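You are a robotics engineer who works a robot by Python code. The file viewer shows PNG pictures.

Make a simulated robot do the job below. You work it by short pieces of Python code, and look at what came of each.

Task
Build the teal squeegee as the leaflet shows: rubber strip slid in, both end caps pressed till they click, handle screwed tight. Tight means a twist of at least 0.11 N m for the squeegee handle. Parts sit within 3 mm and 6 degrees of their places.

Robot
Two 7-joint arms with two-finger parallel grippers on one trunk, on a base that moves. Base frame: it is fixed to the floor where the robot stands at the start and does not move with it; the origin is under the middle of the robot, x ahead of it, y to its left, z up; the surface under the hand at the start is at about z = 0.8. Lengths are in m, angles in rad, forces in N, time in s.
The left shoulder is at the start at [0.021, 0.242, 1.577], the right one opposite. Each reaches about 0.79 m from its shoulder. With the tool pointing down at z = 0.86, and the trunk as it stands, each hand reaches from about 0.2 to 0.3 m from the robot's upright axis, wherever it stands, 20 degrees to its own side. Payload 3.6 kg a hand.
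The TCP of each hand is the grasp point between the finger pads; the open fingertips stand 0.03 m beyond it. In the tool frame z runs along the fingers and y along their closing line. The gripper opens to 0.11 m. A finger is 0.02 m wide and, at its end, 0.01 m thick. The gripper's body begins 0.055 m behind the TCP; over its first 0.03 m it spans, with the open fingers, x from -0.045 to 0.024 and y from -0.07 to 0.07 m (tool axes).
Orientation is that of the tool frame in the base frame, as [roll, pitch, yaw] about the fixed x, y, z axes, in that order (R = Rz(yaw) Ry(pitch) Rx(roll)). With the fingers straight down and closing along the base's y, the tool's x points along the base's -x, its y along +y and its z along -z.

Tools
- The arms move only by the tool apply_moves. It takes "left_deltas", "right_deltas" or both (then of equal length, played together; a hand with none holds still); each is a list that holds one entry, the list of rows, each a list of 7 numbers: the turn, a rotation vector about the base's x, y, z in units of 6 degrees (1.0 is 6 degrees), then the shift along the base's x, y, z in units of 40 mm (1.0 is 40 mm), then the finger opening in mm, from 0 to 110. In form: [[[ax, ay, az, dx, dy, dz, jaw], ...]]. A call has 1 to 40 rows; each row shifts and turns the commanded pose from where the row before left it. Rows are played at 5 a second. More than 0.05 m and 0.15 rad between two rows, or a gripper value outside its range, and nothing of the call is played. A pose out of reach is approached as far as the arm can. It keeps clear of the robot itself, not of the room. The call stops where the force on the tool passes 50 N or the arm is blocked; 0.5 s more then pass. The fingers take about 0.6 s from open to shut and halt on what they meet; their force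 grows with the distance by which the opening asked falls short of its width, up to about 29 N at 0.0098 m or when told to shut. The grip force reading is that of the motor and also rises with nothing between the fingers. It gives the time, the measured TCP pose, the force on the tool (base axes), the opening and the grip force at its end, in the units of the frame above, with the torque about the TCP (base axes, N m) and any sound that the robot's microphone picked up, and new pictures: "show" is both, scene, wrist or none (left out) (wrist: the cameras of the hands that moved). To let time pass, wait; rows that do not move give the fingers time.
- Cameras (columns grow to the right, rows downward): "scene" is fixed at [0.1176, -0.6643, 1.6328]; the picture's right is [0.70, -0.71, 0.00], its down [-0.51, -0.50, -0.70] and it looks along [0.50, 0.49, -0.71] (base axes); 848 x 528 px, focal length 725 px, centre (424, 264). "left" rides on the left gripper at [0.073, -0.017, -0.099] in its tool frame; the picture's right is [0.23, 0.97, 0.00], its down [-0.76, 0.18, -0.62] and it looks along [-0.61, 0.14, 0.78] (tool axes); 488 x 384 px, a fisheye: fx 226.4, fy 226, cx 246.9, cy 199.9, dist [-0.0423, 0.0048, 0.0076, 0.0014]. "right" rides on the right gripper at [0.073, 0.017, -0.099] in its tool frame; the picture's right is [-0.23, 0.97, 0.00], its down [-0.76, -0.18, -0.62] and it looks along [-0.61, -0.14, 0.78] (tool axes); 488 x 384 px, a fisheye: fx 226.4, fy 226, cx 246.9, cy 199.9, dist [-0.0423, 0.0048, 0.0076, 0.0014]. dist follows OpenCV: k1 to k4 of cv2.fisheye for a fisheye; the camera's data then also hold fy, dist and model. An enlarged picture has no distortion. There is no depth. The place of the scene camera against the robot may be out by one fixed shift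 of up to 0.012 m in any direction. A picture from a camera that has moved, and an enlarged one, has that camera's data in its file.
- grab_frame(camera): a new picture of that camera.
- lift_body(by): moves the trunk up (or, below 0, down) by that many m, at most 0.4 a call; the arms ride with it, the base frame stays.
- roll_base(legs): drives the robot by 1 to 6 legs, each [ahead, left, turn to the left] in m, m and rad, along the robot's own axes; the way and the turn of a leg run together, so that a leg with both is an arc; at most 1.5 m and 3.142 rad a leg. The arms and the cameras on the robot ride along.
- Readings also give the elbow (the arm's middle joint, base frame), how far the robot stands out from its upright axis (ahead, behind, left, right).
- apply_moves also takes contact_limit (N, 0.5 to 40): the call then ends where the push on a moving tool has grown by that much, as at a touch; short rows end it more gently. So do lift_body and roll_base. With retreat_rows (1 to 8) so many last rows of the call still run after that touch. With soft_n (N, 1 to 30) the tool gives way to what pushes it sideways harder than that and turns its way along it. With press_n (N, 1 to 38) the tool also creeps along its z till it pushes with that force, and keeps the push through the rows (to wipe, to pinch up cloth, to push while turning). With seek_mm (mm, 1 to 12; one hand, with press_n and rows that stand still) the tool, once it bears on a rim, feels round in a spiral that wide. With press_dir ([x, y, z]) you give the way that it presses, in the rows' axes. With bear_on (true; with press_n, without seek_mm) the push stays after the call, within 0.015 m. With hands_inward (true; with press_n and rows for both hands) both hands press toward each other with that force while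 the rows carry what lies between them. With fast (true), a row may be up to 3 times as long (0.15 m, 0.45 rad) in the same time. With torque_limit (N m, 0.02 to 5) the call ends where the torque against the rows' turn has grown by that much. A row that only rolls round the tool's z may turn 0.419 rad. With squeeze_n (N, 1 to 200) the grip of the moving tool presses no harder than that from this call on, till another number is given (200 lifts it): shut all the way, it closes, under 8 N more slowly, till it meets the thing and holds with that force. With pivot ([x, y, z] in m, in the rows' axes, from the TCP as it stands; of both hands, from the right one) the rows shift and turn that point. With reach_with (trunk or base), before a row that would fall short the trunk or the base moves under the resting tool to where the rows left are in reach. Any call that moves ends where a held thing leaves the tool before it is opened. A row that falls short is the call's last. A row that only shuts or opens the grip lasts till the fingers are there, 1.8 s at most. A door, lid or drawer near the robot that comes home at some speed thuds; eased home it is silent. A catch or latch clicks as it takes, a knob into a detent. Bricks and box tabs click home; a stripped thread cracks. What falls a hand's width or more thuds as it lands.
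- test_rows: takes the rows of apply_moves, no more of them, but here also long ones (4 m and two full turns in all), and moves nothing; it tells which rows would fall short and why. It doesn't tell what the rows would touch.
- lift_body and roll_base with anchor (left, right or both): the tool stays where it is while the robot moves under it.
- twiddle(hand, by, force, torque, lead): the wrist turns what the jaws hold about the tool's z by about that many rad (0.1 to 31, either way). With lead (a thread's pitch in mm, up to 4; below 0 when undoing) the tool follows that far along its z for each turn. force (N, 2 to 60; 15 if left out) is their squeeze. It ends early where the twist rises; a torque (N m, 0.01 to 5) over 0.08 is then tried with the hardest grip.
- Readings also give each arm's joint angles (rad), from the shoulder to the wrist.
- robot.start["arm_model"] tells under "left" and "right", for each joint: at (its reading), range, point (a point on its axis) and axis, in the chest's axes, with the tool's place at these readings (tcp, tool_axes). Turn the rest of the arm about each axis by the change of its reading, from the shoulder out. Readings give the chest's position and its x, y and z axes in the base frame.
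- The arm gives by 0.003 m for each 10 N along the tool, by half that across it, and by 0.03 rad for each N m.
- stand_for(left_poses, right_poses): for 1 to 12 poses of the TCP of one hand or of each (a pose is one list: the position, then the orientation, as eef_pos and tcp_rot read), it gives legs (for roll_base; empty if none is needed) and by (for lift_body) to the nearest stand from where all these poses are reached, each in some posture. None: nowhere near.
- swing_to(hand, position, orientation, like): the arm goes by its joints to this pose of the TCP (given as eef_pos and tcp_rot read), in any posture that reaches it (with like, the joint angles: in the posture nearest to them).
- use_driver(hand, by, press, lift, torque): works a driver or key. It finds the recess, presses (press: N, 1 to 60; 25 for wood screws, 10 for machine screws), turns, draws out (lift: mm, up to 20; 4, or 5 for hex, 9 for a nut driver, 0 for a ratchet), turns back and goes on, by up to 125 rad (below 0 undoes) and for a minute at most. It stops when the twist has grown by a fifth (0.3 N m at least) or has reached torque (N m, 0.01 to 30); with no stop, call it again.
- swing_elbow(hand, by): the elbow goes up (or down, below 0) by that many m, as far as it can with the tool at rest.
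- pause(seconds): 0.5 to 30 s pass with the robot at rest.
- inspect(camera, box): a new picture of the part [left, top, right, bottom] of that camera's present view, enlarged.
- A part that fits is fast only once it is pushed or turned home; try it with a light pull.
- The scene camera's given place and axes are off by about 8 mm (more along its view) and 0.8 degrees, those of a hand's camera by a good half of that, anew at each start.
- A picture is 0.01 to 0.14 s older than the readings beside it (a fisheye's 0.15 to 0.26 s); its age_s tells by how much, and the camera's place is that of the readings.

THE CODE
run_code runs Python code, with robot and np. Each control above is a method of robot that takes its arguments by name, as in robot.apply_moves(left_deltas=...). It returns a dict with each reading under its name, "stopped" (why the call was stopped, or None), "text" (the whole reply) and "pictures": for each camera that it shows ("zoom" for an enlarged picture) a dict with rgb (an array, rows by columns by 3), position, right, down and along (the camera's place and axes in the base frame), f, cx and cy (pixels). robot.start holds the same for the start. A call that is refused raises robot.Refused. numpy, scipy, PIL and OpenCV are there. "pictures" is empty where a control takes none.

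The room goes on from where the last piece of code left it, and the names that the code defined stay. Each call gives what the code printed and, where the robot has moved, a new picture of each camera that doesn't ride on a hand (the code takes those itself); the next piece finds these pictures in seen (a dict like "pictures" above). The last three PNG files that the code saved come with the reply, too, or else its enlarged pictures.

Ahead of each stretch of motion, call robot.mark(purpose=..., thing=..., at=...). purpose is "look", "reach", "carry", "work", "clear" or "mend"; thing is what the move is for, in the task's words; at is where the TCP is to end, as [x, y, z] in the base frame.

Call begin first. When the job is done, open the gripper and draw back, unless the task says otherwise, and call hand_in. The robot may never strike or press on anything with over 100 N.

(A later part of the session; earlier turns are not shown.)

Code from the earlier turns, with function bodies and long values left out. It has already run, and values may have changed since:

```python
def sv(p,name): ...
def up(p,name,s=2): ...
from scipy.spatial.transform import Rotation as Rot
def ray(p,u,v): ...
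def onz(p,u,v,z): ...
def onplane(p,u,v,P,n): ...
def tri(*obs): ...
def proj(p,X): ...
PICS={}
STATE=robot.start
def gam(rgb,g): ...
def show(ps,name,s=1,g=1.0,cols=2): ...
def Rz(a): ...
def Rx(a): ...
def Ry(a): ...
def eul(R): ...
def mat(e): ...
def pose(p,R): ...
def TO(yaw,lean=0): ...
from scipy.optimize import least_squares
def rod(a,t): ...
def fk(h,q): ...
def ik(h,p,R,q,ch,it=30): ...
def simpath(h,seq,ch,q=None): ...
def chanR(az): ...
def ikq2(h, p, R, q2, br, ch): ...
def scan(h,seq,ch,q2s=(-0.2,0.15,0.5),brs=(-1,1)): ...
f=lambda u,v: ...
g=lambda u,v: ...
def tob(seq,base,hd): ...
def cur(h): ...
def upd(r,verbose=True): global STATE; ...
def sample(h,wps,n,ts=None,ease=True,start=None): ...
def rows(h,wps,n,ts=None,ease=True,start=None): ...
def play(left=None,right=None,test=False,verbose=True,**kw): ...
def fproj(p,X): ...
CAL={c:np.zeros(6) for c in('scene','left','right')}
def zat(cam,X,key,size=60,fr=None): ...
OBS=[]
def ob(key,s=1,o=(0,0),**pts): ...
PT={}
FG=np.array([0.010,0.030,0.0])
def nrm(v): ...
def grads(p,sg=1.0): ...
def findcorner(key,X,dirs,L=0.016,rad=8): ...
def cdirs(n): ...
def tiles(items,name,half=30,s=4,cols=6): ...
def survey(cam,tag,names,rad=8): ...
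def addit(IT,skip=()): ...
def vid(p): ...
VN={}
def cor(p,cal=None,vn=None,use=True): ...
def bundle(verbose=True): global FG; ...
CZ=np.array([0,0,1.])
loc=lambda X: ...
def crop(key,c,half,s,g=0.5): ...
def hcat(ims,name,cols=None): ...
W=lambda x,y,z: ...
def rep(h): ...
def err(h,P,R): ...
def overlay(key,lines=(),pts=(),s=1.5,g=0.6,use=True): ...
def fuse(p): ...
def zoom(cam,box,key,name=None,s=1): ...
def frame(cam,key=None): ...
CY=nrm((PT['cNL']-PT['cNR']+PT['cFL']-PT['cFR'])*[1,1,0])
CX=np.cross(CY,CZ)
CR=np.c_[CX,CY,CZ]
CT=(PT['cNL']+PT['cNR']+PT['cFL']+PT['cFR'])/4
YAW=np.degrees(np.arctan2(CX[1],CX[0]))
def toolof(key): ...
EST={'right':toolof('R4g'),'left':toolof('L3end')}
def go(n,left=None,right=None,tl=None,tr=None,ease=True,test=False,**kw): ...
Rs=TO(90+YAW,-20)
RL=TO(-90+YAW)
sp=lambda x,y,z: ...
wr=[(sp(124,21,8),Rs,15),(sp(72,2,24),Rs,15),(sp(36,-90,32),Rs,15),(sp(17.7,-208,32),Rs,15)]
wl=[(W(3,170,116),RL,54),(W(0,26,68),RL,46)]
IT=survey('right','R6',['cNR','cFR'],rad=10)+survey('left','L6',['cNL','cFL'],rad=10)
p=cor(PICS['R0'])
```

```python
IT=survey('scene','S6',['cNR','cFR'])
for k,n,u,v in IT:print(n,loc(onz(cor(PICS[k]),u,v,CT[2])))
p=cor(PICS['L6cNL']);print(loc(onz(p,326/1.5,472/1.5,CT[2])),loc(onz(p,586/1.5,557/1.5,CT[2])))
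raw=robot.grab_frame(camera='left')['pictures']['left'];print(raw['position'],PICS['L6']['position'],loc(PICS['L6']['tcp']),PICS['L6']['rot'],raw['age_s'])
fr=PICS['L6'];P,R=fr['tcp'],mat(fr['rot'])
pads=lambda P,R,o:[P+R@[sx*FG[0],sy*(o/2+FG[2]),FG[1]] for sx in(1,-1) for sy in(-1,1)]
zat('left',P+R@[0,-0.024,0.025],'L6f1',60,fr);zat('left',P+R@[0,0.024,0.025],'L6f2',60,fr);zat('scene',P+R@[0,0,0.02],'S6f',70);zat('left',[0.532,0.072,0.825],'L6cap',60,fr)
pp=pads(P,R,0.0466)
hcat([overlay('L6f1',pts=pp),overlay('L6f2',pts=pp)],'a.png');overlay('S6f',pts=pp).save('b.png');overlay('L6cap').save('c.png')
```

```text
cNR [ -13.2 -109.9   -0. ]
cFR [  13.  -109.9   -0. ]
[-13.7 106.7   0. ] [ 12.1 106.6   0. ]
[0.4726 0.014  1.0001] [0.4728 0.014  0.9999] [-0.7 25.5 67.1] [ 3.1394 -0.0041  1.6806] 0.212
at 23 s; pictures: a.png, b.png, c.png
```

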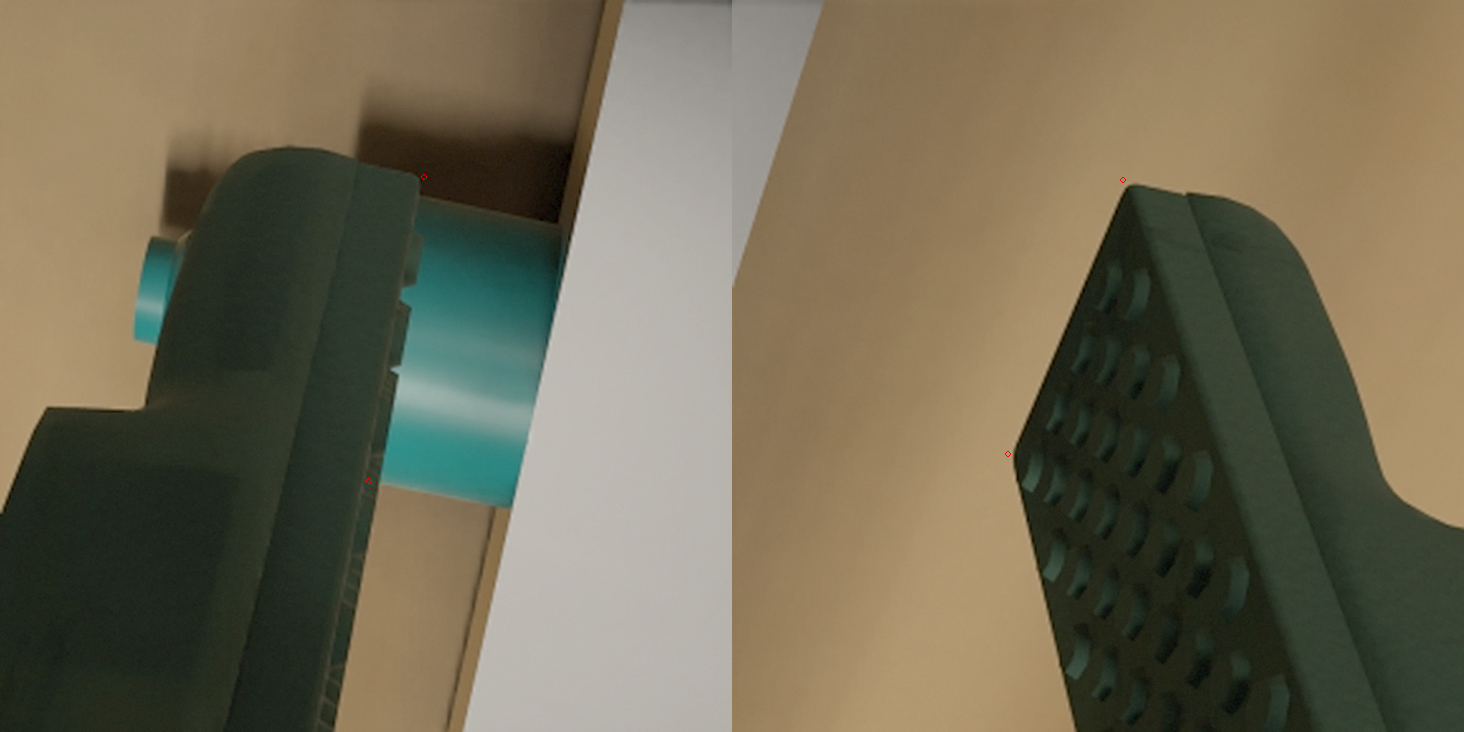

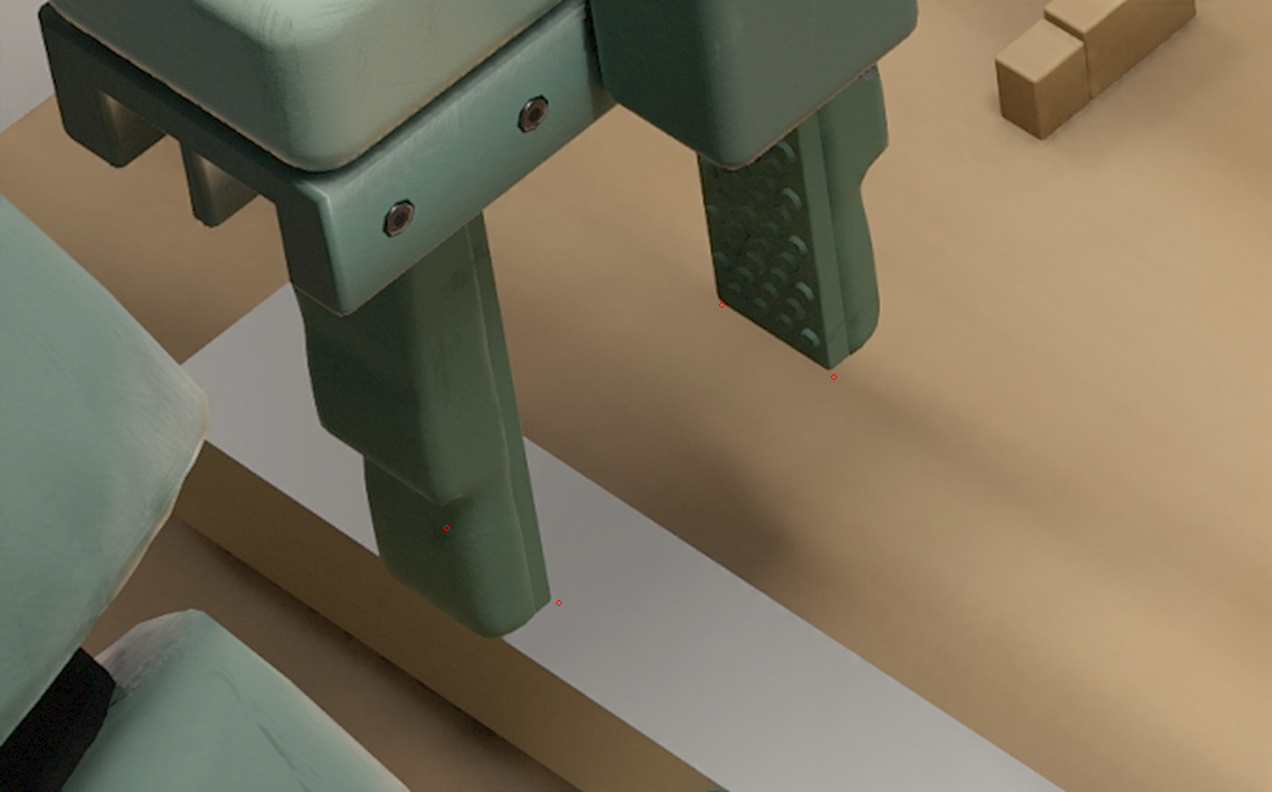

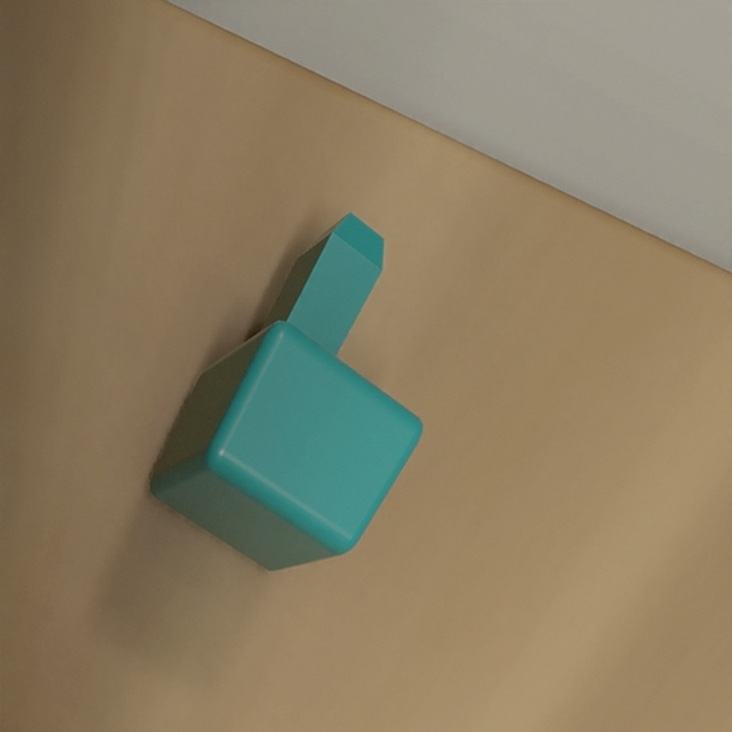

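```python
import inspect as _i
ob('L6cNL',1.5,cNL=(326,472),cFL=(586,557));ob('L6f1',1.5,Ppm=(420,175));ob('L6f2',1.5,(732,0),Ppp=(1127,183),Pmp=(1012,458))
ob('S6f',1.5,Ppp=(717,300),Pmp=(829,371),Pmm=(552,599))
def link(sk,hk): PICS[sk].update(tcp=PICS[hk]['tcp'],rot=PICS[hk]['rot'],open=PICS[hk].get('open',0.1102),link=hk)
link('S6f','L6');link('Sf2','R0h')
for k,h in(('ZL1','L0h'),('ZL2','L0h'),('L0','L0h'),('ZR1','R0h'),('R0','R0h')):
    PICS[k].update({a:PICS[h][a] for a in('tcp','rot','position','right','down','along','fused')})
def toolof(key,cal=None,vn=None):
    p=PICS[key];a=cor(p,cal,vn,False);b=cor(p,cal,vn);Ma=np.c_[a['right'],a['down'],a['along']];Mb=np.c_[b['right'],b['down'],b['along']];D=Mb@Ma.T
    return b['position']+D@(p['tcp']-a['position']),D@mat(p['rot'])
def bundle(verbose=True):
    global FG
    names=sorted({o[1] for o in OBS if o[1][0]!='P'})
    for n in names:
        if n not in PT: PT[n]=tri(*[(cor(PICS[o[0]]),o[2],o[3]) for o in OBS if o[1]==n])[0]
    cams=['scene','left','right'];keys=sorted({o[0] for o in OBS}|{PICS[o[0]]['link'] for o in OBS if 'link' in PICS[o[0]]});vs=sorted({vid(PICS[k]) for k in keys if PICS[k]['cam']!='scene'})
    kv={k:vid(PICS[k]) for k in keys};rp={kv[k]:k for k in keys}
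    N=21+3*len(names)
    x0=np.r_[np.concatenate([CAL[c] for c in cams]),FG,np.concatenate([PT[n] for n in names]),np.concatenate([VN.get(v,np.zeros(6)) for v in vs])]
    def un(x): return {c:x[6*i:6*i+6] for i,c in enumerate(cams)},x[18:21],{n:x[21+3*i:24+3*i] for i,n in enumerate(names)},{v:x[N+6*i:N+6*i+6] for i,v in enumerate(vs)}
    def res(x,det=False):
        cal,fg,pt,vn=un(x);r=[];D=[];cv={v:cor(PICS[k],cal,vn) for v,k in rp.items()};tv={v:toolof(rp[v],cal,vn) for v in vs}
        for k,n,u,v in OBS:
            p=dict(cv[kv[k]]);p.pop('model',None);p.update({a:PICS[k][a] for a in('f','cx','cy')})
            if n[0]=='P':
                P,R=tv[kv[PICS[k].get('link',k)]]
                X=P+R@np.array([fg[0]*(1 if n[1]=='p' else -1),(PICS[k].get('open',0.1102)/2+fg[2])*(1 if n[2]=='p' else -1),fg[1]])
            else: X=pt[n]
            dist=np.linalg.norm(X-p['position']);e=fproj(p,X)-[u,v]
            sg=0.0003 if n[0] in 'Pbh' else 0.0001
            r+=list(e/np.sqrt(0.5+(p['f']*0.0002)**2+(p['f']*sg/dist)**2));D.append((k,n,e,e/p['f']*dist*1000))
        r+=list(cal['scene']/np.r_[[0.012]*3,[0.012]*3])
        for c in('left','right'): r+=list(cal[c]/np.r_[[0.007]*3,[0.004]*3])
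        for v in vs:r+=list(vn[v][:3]/0.0015)+list((tv[v][0]-PICS[rp[v]]['tcp'])/0.0006)
        r+=list((fg-[0.010,0.030,0.0005])/[0.001,0.0007,0.0007])
        for grp in(['cNR','cFR','cNL','cFL'],['bFL','bFR','bNR','bNL'],['sFL','sFR'],['t1','t2']):
            z=np.array([pt[n][2] for n in grp if n in pt]);r+=list((z-z.mean())/0.0001)
        return D if det else np.array(r)
    s=least_squares(res,x0,x_scale=0.001,max_nfev=8)
    cal,FG,pt,vn=un(s.x);CAL.update(cal);PT.update(pt);VN.update(vn)
    sd=np.sqrt(np.diag(np.linalg.inv(s.jac.T@s.jac)))
    global CX,CY,CR,CT,YAW
    CY=nrm((PT['cNL']-PT['cNR']+PT['cFL']-PT['cFR'])*[1,1,0]);CX=np.cross(CY,CZ);CR=np.c_[CX,CY,CZ]
    CT=(PT['cNL']+PT['cNR']+PT['cFL']+PT['cFR'])/4;YAW=np.degrees(np.arctan2(CX[1],CX[0]))
    if verbose:
        print('cost',s.cost,len(s.fun)-len(x0),CT,YAW)
        for i,c in enumerate(cams):print(c,np.degrees(CAL[c][:3]),CAL[c][3:]*1000,'sd',np.round(sd[6*i:6*i+6]*1000,1))
        print('FG',FG)
        for v in vs:
            P,R=toolof(rp[v]);p=PICS[rp[v]];print(rp[v],np.round((P-p['tcp'])*1000,1),np.round(Rot.from_matrix(R@mat(p['rot']).T).as_rotvec()*1000,1))
        for k,n,e,mm in res(s.x,True):
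            if np.linalg.norm(e)>3:print('  res',k,n,np.round(e,1),np.round(mm,1))
bundle()
upd(robot.lift_body(by=-0.04))
frame('left','L7');frame('right','R7')
zat('left',W(0,110,0),'L7cL',70,PICS['L7']);P,R=toolof('L7');zat('scene',P+R@[0,0,0.02],'S7f',70);link('S7f','L7');zat('left',W(0,15,0),'L7g',110,PICS['L7'])
zat('right',W(15,-112,-8),'R7e',40,PICS['R7']);zat('scene',W(10,-118,-8),'S7e',50)
edges=lambda:[[W(x,y,0) for y in np.linspace(-110,110,12)] for x in(-13,13)]+[[W(-13,y,0),W(13,y,0)] for y in(-110,110)]
hcat([overlay('L7cL',pts=[PT['cNL'],PT['cFL']]),overlay('L7g',lines=edges()),overlay('R7e',pts=[PT['cFR']])],'a.png',2)
overlay('S7f',pts=pads(P,R,STATE['left_opening']),s=1).save('b.png');overlay('S7e',s=1).save('c.png')
```

```text
cost 49.844215547747034 151 [ 0.5011 -0.0823  0.8339] 6.400407869953615
scene [-0.0296  0.7236 -0.3791] [-4.608  -8.6423 16.2683] sd [1.2 1.3 1.4 1.3 1.3 1.6]
left [-0.2151  0.6967  0.0359] [-5.9728 -2.4251  0.3183] sd [1.5 1.5 1.4 0.3 0.5 0.6]
right [-0.2298 -0.1586 -0.2107] [-1.162  -5.8644 -1.5265] sd [1.4 1.4 1.2 0.3 0.4 0.6]
FG [0.0097 0.0303 0.001 ]
ZL2 [-0.2 -0.3 -0.4] [ 0.4 -0.1  0.1]
L2sFR [ 0.7 -1.2 -0.2] [-0.9 -1.2 -0.3]
L3end [-0.3 -0.3  0.2] [-0.3  0.2 -0.1]
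L6f2 [ 0.3  1.9 -0.7] [ 1.4 -0.  -0.4]
Rf2 [-0.1 -0.9  0.3] [-1.   0.5  0.9]
R1sFR [-0.4  0.8  0.6] [ 2.5  0.4 -0.3]
R2sFL [ 0.3 -0.5 -0.4] [-1.6 -0.6  0. ]
R3sR [ 0.3  0.1 -0.1] [-0.4 -0.6  0.1]
R5cL [-0.3  0.1  0.4] [ 0.2  0.4 -0. ]
R4sL [-0.4  0.3  0.3] [ 0.1  1.1 -0.2]
  res Lf1 Pmm [0.1 3.4] [0.  0.5]
clock: 23.9
left_eef_pos: [0.4972, -0.0554, 0.8639]
left_tcp_rot: [3.14, -0.001, 1.677]
left_ft_force: [0.0, 1.3, 4.7]
left_torque: [-0.01, 0.09, -0.01]
left_opening: 0.0463
left_grasp_force: 0.2
left_joint angles: [0.967, 0.147, -1.522, 1.588, 1.484, -1.854, 0.463]
left_elbow: [0.4075, 0.2177, 1.086]
right_eef_pos: [0.5439, -0.2951, 0.8486]
right_tcp_rot: [3.138, 0.349, -1.463]
right_ft_force: [-0.3, 0.1, -0.2]
right_torque: [0.0, -0.01, -0.01]
right_opening: 0.0287
right_grasp_force: 29.4
right_joint angles: [0.494, 0.967, -0.904, 1.787, 1.616, -1.353, -0.613]
right_elbow: [0.3376, -0.537, 1.1097]
trunk travel left (down, up): [-0.395, 0.368]
robot x, y, heading: [0.1442, -0.0704, 0.099]
stands out: [0.433, 0.308, 0.313, 0.563]
chest position: [0.1728, -0.0658, 1.2816]
chest axes: [[0.992, 0.1013, -0.076], [-0.1016, 0.9948, 0.0002], [0.0756, 0.0075, 0.9971]]
at 24 s; pictures: scene, a.png, b.png, c.png
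```

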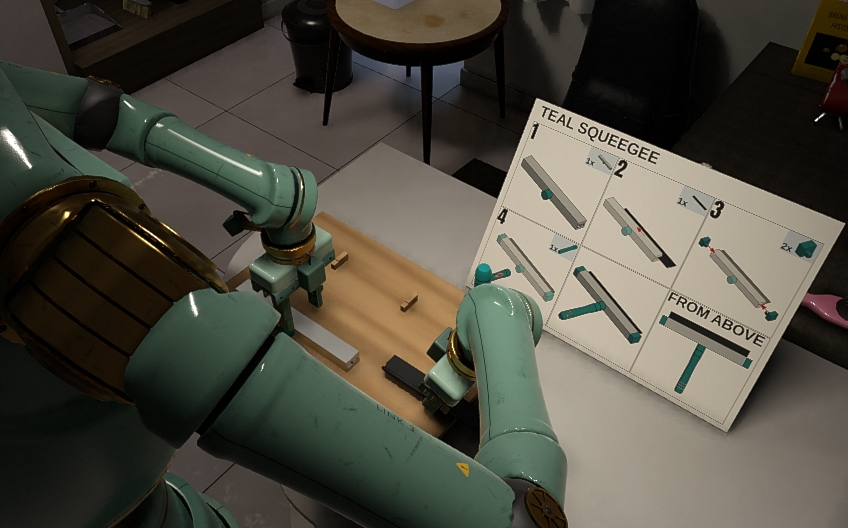

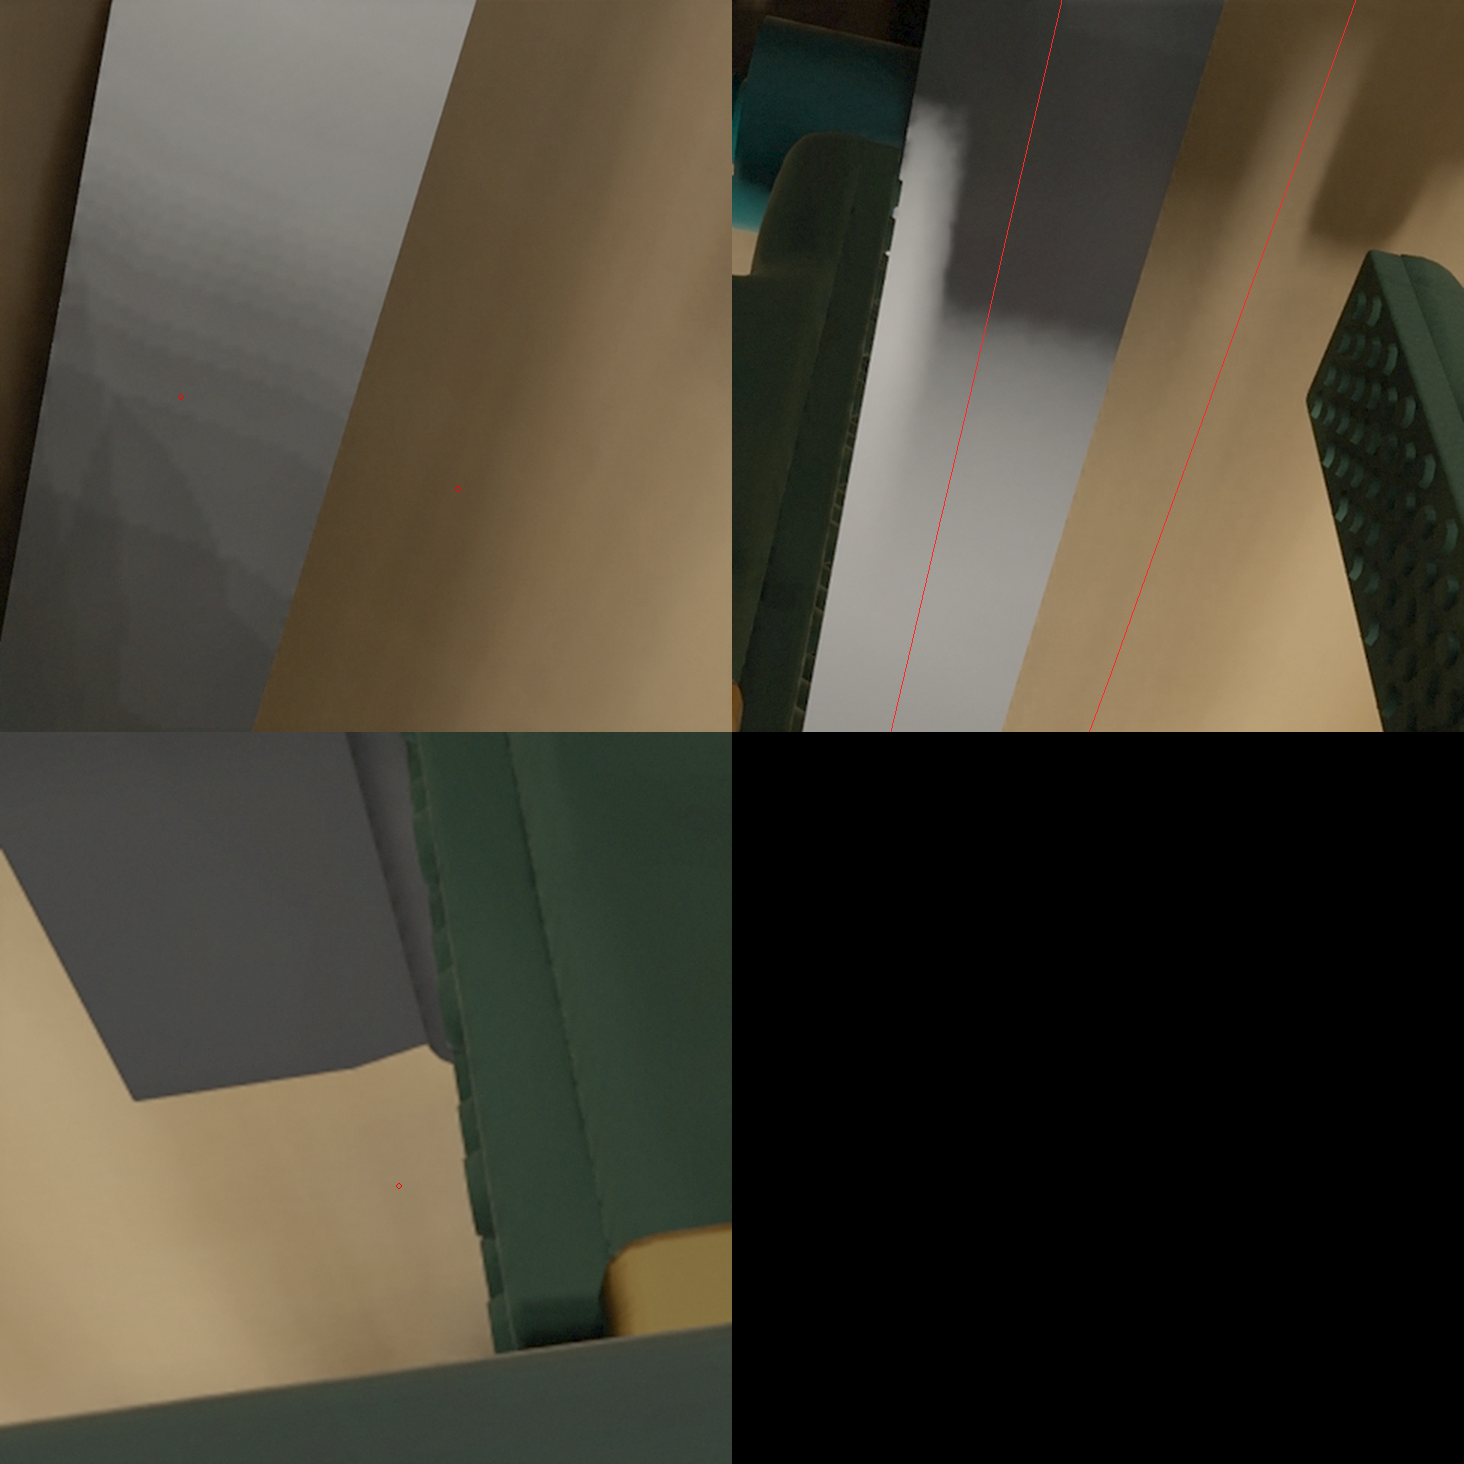

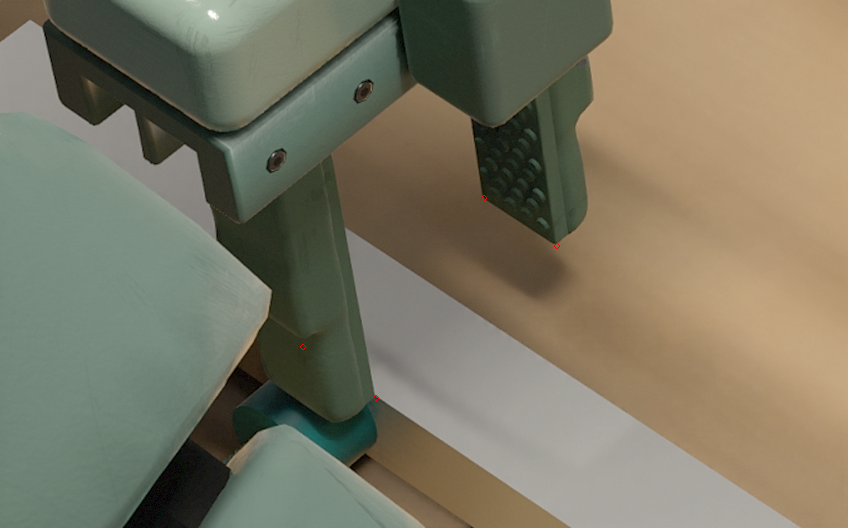

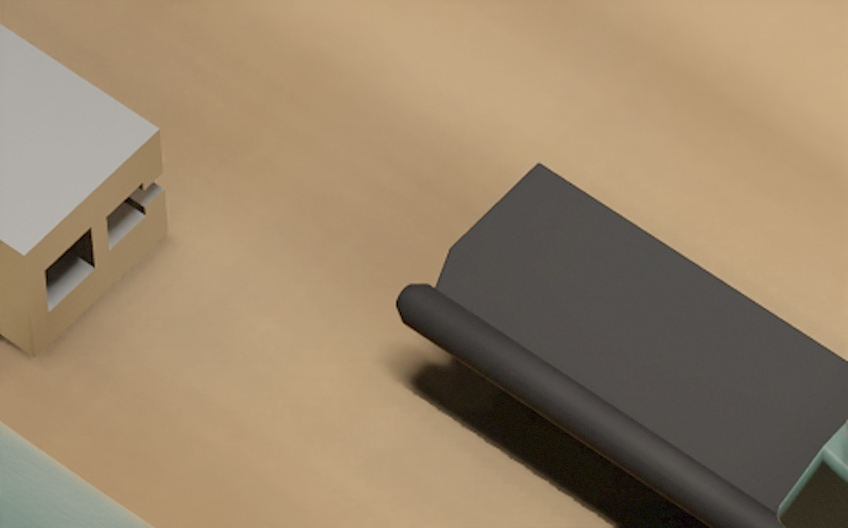

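```python
def tray(key,u,v):
    p=cor(PICS[key],use=False);o,d=ray(p,u,v);R=mat(p['rot']);return R.T@(o-p['tcp']),R.T@d
print('strip corner ray in tool',tray('R5sL',207/1.4,346/1.4)[1],tray('R7e',135/1.5,(1101-732)/1.5)[1])
p=cor(PICS['S7e']);print('right end',loc(onz(p,24,254,CT[2])),loc(onz(p,159,129,CT[2])),loc(onz(p,32,357,CT[2]-0.022)))
p=cor(PICS['S7f']);print('far left',loc(onz(p,30,20,CT[2])))
p=cor(PICS['L7cL']);print([loc(onz(p,u/1.5,v/1.5,CT[2])) for u,v in[(113,0),(476,0)]])
p=cor(PICS['L7g']);print([loc(onz(p,(u-732)/1.5,v/1.5,CT[2])) for u,v in[(930,0),(1226,0),(1001,731)]])
zat('left',[0.532,0.072,0.825],'L7cap',70,PICS['L7'])
hcat([overlay('L7',s=1.5),overlay('L7cap',s=1.2),overlay('R7',s=1.5)],'a.png',2)
print('cap1 before',loc(onz(cor(PICS['L6cap']),220/1.5,455/1.5,CT[2])),fproj(cor(PICS['L7cap']),onz(cor(PICS['L6cap']),220/1.5,455/1.5,CT[2]))*1.2+[732,0])
```

```text
strip corner ray in tool [-0.7265 -0.1421  0.6723] [-0.7266 -0.1418  0.6723]
right end [-24.5 -80.5   0. ] [  1.3 -80.6   0. ] [-24.8 -80.3 -22. ]
far left [  0.9 139.5   0. ]
[array([-24.5, 129.8,   0. ]), array([  1.5, 136. ,   0. ])]
[array([-24.6,  51.6,   0. ]), array([ 1.5, 57.7,  0. ]), array([  1.3, -44.4,   0. ])]
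cap1 before [ 36.8 141.6   0. ] [837.4389 334.1903]
at 24 s; pictures: a.png
```

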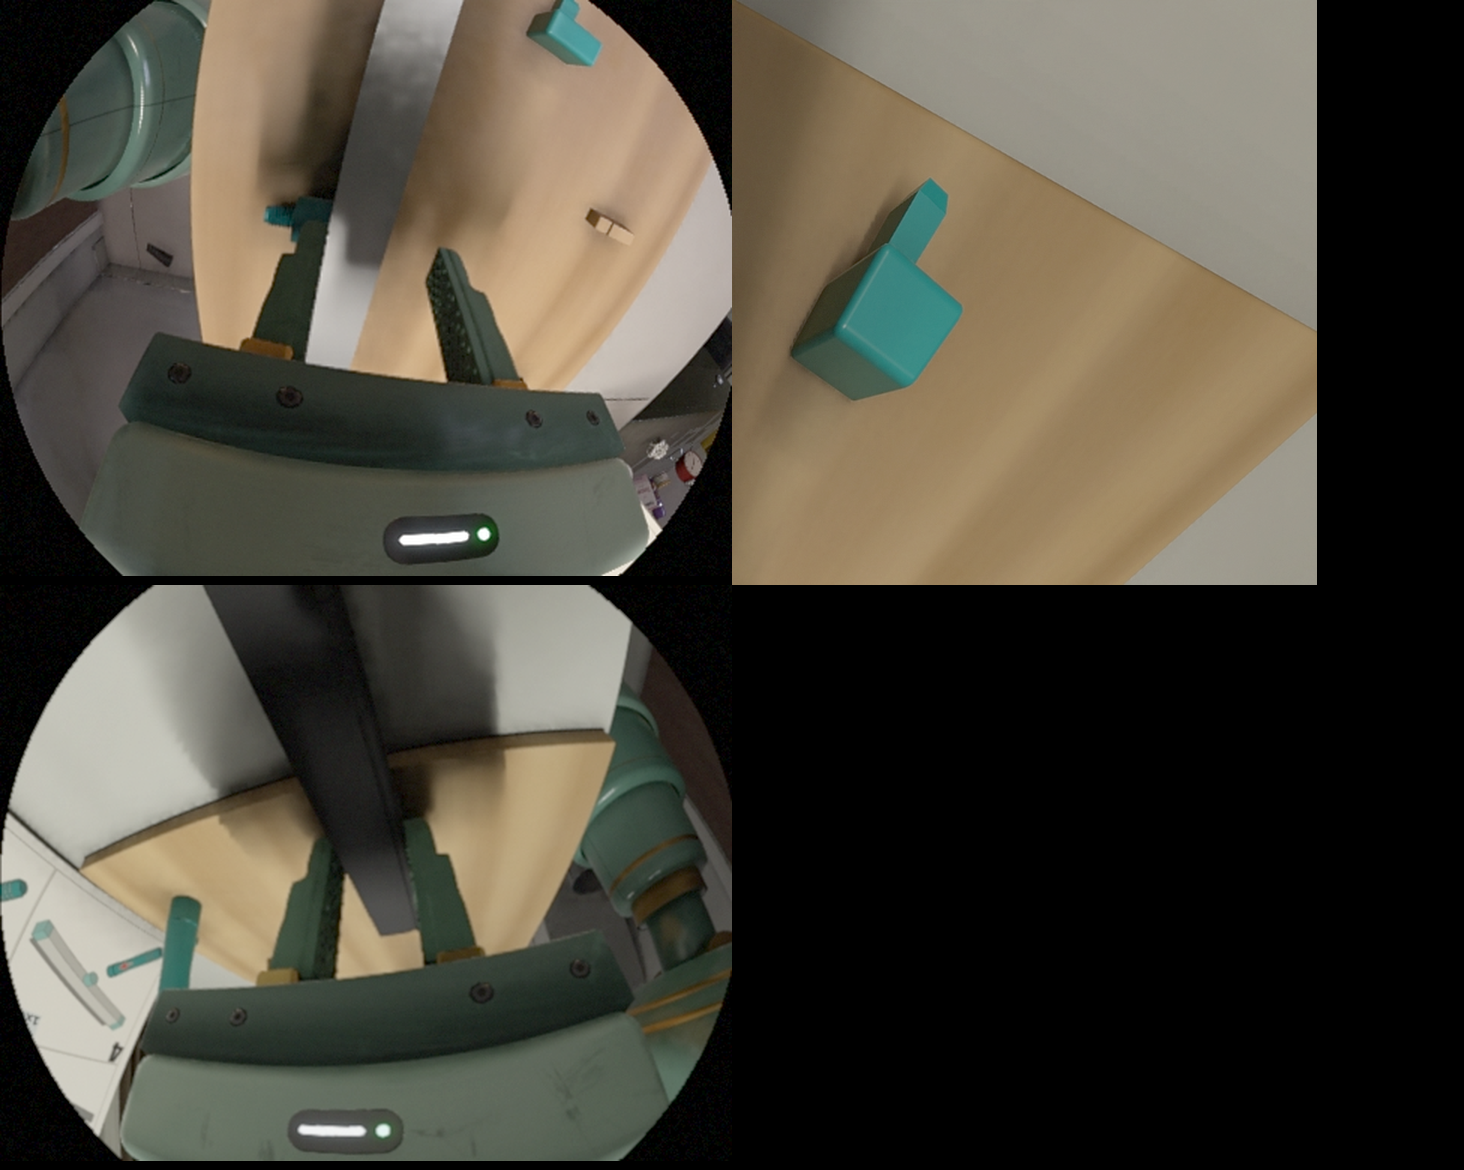

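```python
X,e=tri((cor(PICS['S7e']),539,163),(cor(PICS['R7e']),135/1.5,(1101-732)/1.5));print('strip corner',loc(X),e)
P,R=toolof('L7');EST['left']=(np.r_[P[:2],CT[2]+0.0278],Rot.from_matrix(np.array([R,toolof('L6')[1],RL])).mean().as_matrix())
EST['right']=((EST['right'][0]-[0,0,0.04]+PICS['R7']['tcp']+PICS['R6']['tcp']-[0,0,0.04])/3,Rs)
CT0=CT.copy();CT=W(-11.6,29.5,0);RL=TO(-90+YAW)
print(loc(EST['left'][0]),loc(EST['right'][0]+0.0245*Rs[:,2]))
robot.mark(purpose='mend',thing='squeegee channel',at=list(map(float,W(0,26,22.5))))
l0=loc(EST['left'][0])
go(10,left=[(W(l0[0]-0.5,l0[1]+1,35),RL,46),(W(1,24,34),RL,44),(W(0,26,22.5),RL,40)],tl=[0.22,0.62,1],right=[(sp(17.7,-205,-9.5),Rs,15)])
frame('left','L8');frame('right','R8')
P,R=toolof('L8');zat('left',W(0,110,0),'L8cL',70,PICS['L8']);zat('scene',P+R@[0,0,0.02],'S8f',70);link('S8f','L8');zat('left',W(0,15,0),'L8g',110,PICS['L8'])
zat('right',W(15,-112,-8),'R8e',40,PICS['R8']);zat('scene',W(10,-116,-8),'S8e',44)
hcat([overlay('L8cL',pts=[W(-13,110,0),W(13,110,0)]),overlay('L8g',lines=edges()),overlay('R8e',pts=[W(13,-110,0)])],'a.png',2)
overlay('S8f',pts=pads(P,R,STATE['left_opening']),s=1).save('b.png');overlay('S8e',s=1.5).save('c.png')
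```

```text
strip corner [  32.4 -119.    -7.3] [0.2, 0.2]
[10.8 -3.  27.8] [  29.5 -237.1   -8.6]
left loc [ 1.9 27.2 22.1] pos [ 0.4851 -0.027   0.856 ] rot [-3.138, 0.006, 1.682] F [-0.9, -0.9, -0.3] T [-0.04, 0.0, 0.01] open 0.0408 g 0.1 q [0.941, 0.243, -1.529, 1.684, 1.456, -1.831, 0.461] elb [0.3994, 0.2454, 1.0797] stop None
left err mm [ 1.7  1.4 -0.4] mrad [-6.4  2.9 -0.5]
right loc [  16.6 -213.6   13.8] pos [ 0.5266 -0.2647  0.8477] rot [3.137, 0.346, -1.463] F [0.6, 0.7, -1.6] T [0.01, 0.01, -0.01] open 0.0287 g 29.3 q [0.487, 0.929, -0.935, 1.855, 1.539, -1.363, -0.499] elb [0.3351, -0.5304, 1.1013] stop None
right err mm [-1.1 -0.4  0.3] mrad [-3.5  4.  -2.4]
['clock: 26.4', "left joints allow a turn about the tool's z of: [3.491, -2.793]", "right joints allow a turn about the tool's z of: [3.491, -2.443]"]
at 26 s; pictures: scene, a.png, b.png, c.png
```

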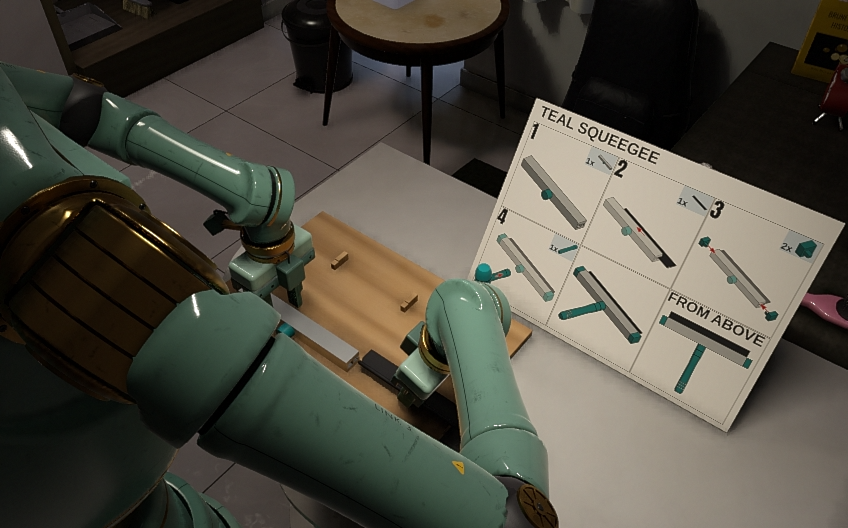

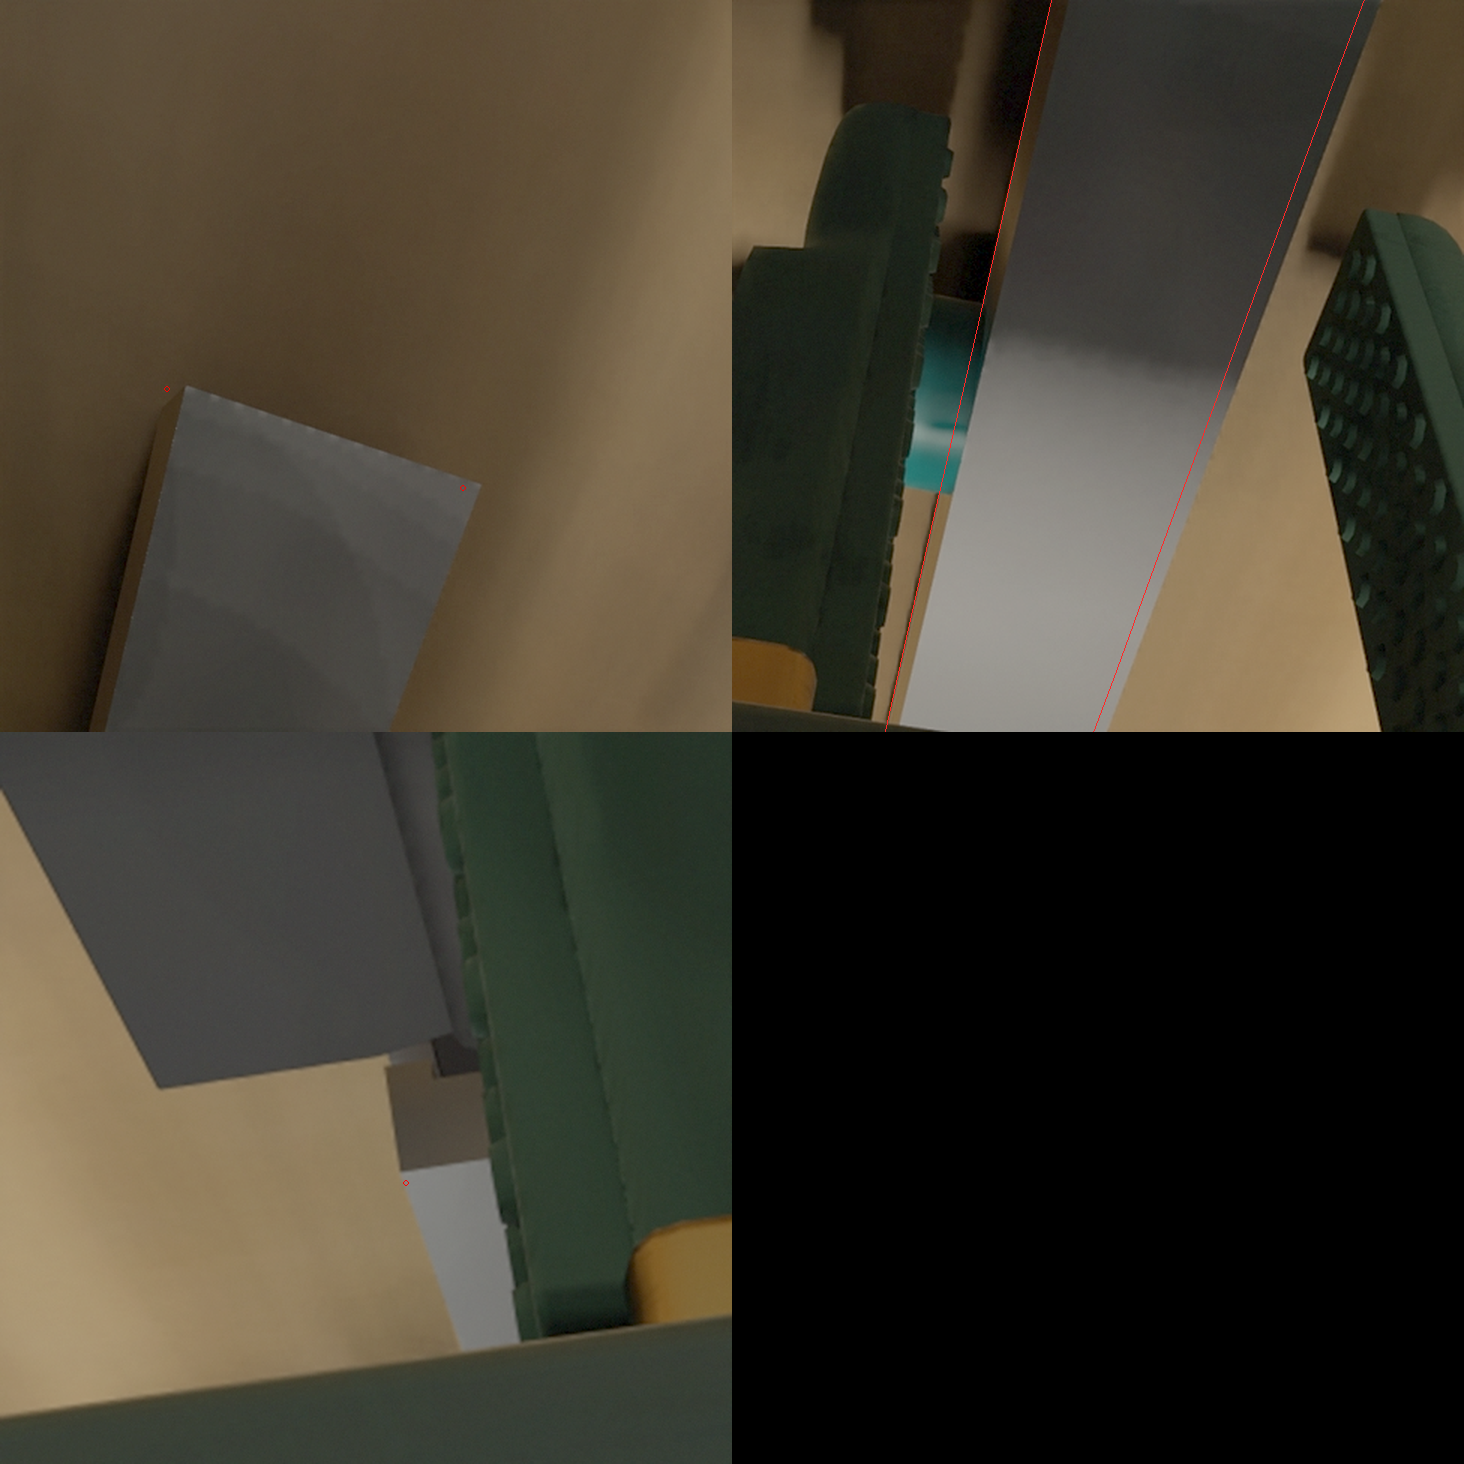

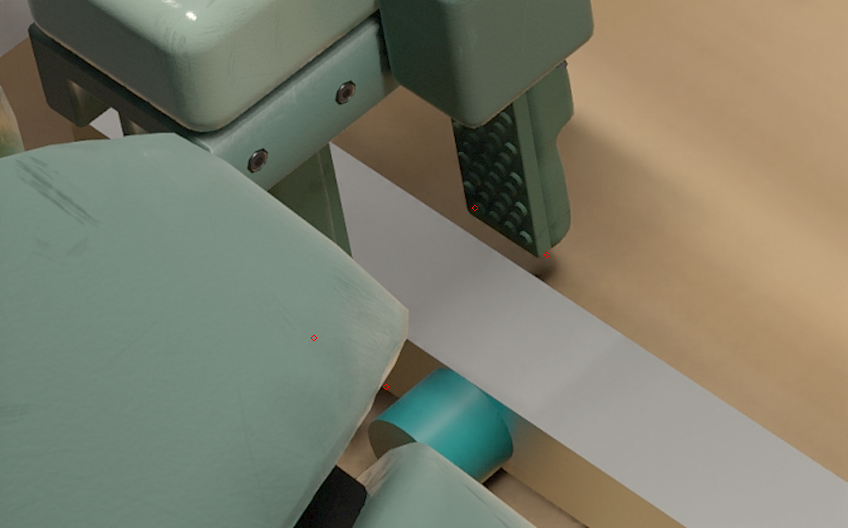

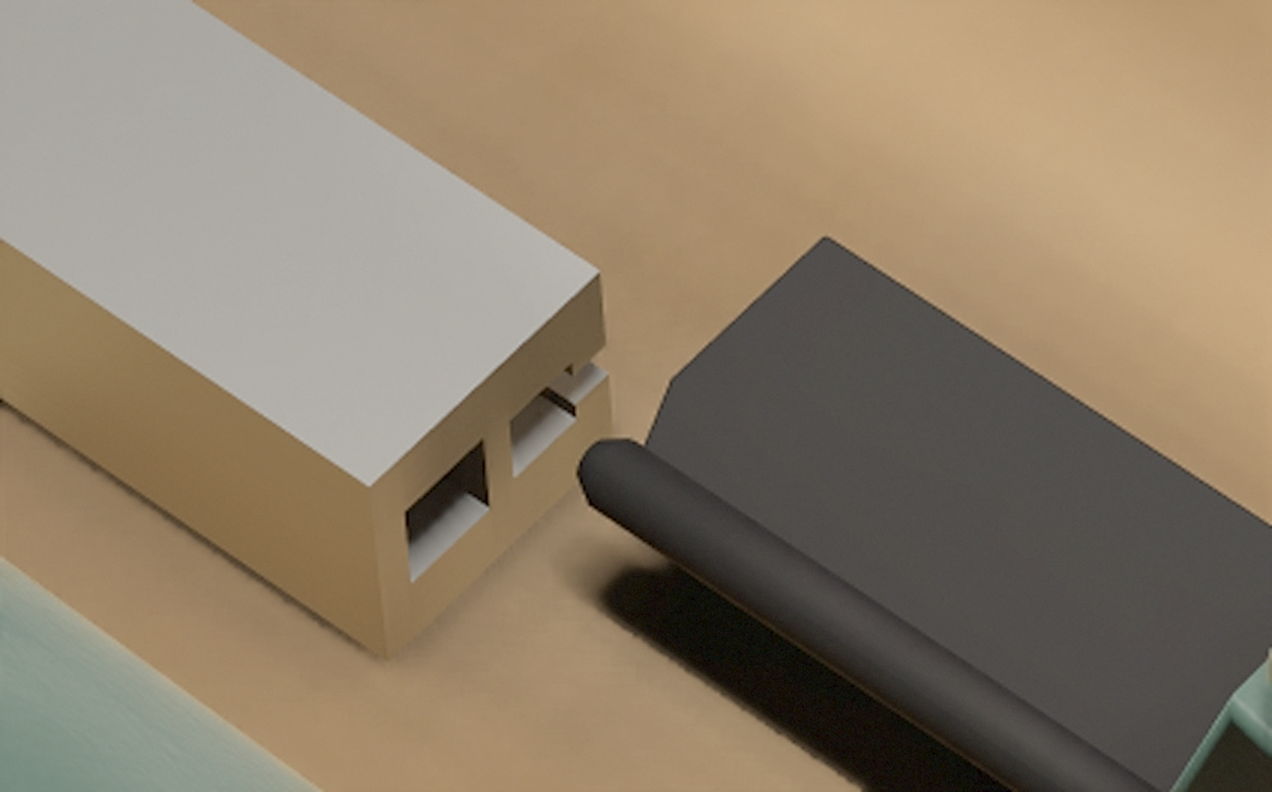

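```python
p=cor(PICS['S8f']);print('tip',[loc(onplane(p,u,v,W(21.4,0,0),CX)) for u,v in[(468,212),(539,258)]])
robot.mark(purpose='reach',thing='squeegee channel',at=list(map(float,W(0,26,22.5))))
go(3,left=[(W(0,26,22.5),RL,30),(W(0,26,22.5),RL,10),(W(0,26,22.5),RL,10)],tl=[1/3,2/3,1],ease=False)
frame('left','L9');frame('right','R9')
P,R=toolof('L9');zat('left',W(0,110,0),'L9cL',70,PICS['L9']);zat('scene',W(0,15,0),'S9f',60);link('S9f','L9');zat('left',W(0,15,0),'L9g',110,PICS['L9'])
zat('right',W(15,-112,-8),'R9e',40,PICS['R9']);zat('scene',W(10,-116,-8),'S9e',44)
hcat([overlay('L9cL',pts=[W(-13,110,0),W(13,110,0)]),overlay('L9g',lines=edges()),overlay('R9e',pts=[W(13,-110,0)])],'a.png',2)
overlay('S9f',s=1).save('b.png');overlay('S9e',s=1.5).save('c.png')
```

```text
tip [array([21.4, 35.6, -8.5]), array([21.4, 16.1, -8.2])]
left loc [ 0.9 27.1 20.3] pos [ 0.4842 -0.0272  0.8542] rot [-3.138, 0.006, 1.682] F [-0.9, 1.5, 1.1] T [0.02, 0.03, 0.03] open 0.0252 g 29.2 q [0.939, 0.244, -1.529, 1.684, 1.456, -1.831, 0.459] elb [0.3969, 0.2481, 1.0809] stop None
left err mm [ 0.8  1.2 -2.2] mrad [-6.4  2.9 -0.5]
['clock: 27.4', "left joints allow a turn about the tool's z of: [3.491, -2.793]"]
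at 27 s; pictures: scene, a.png, b.png, c.png
```

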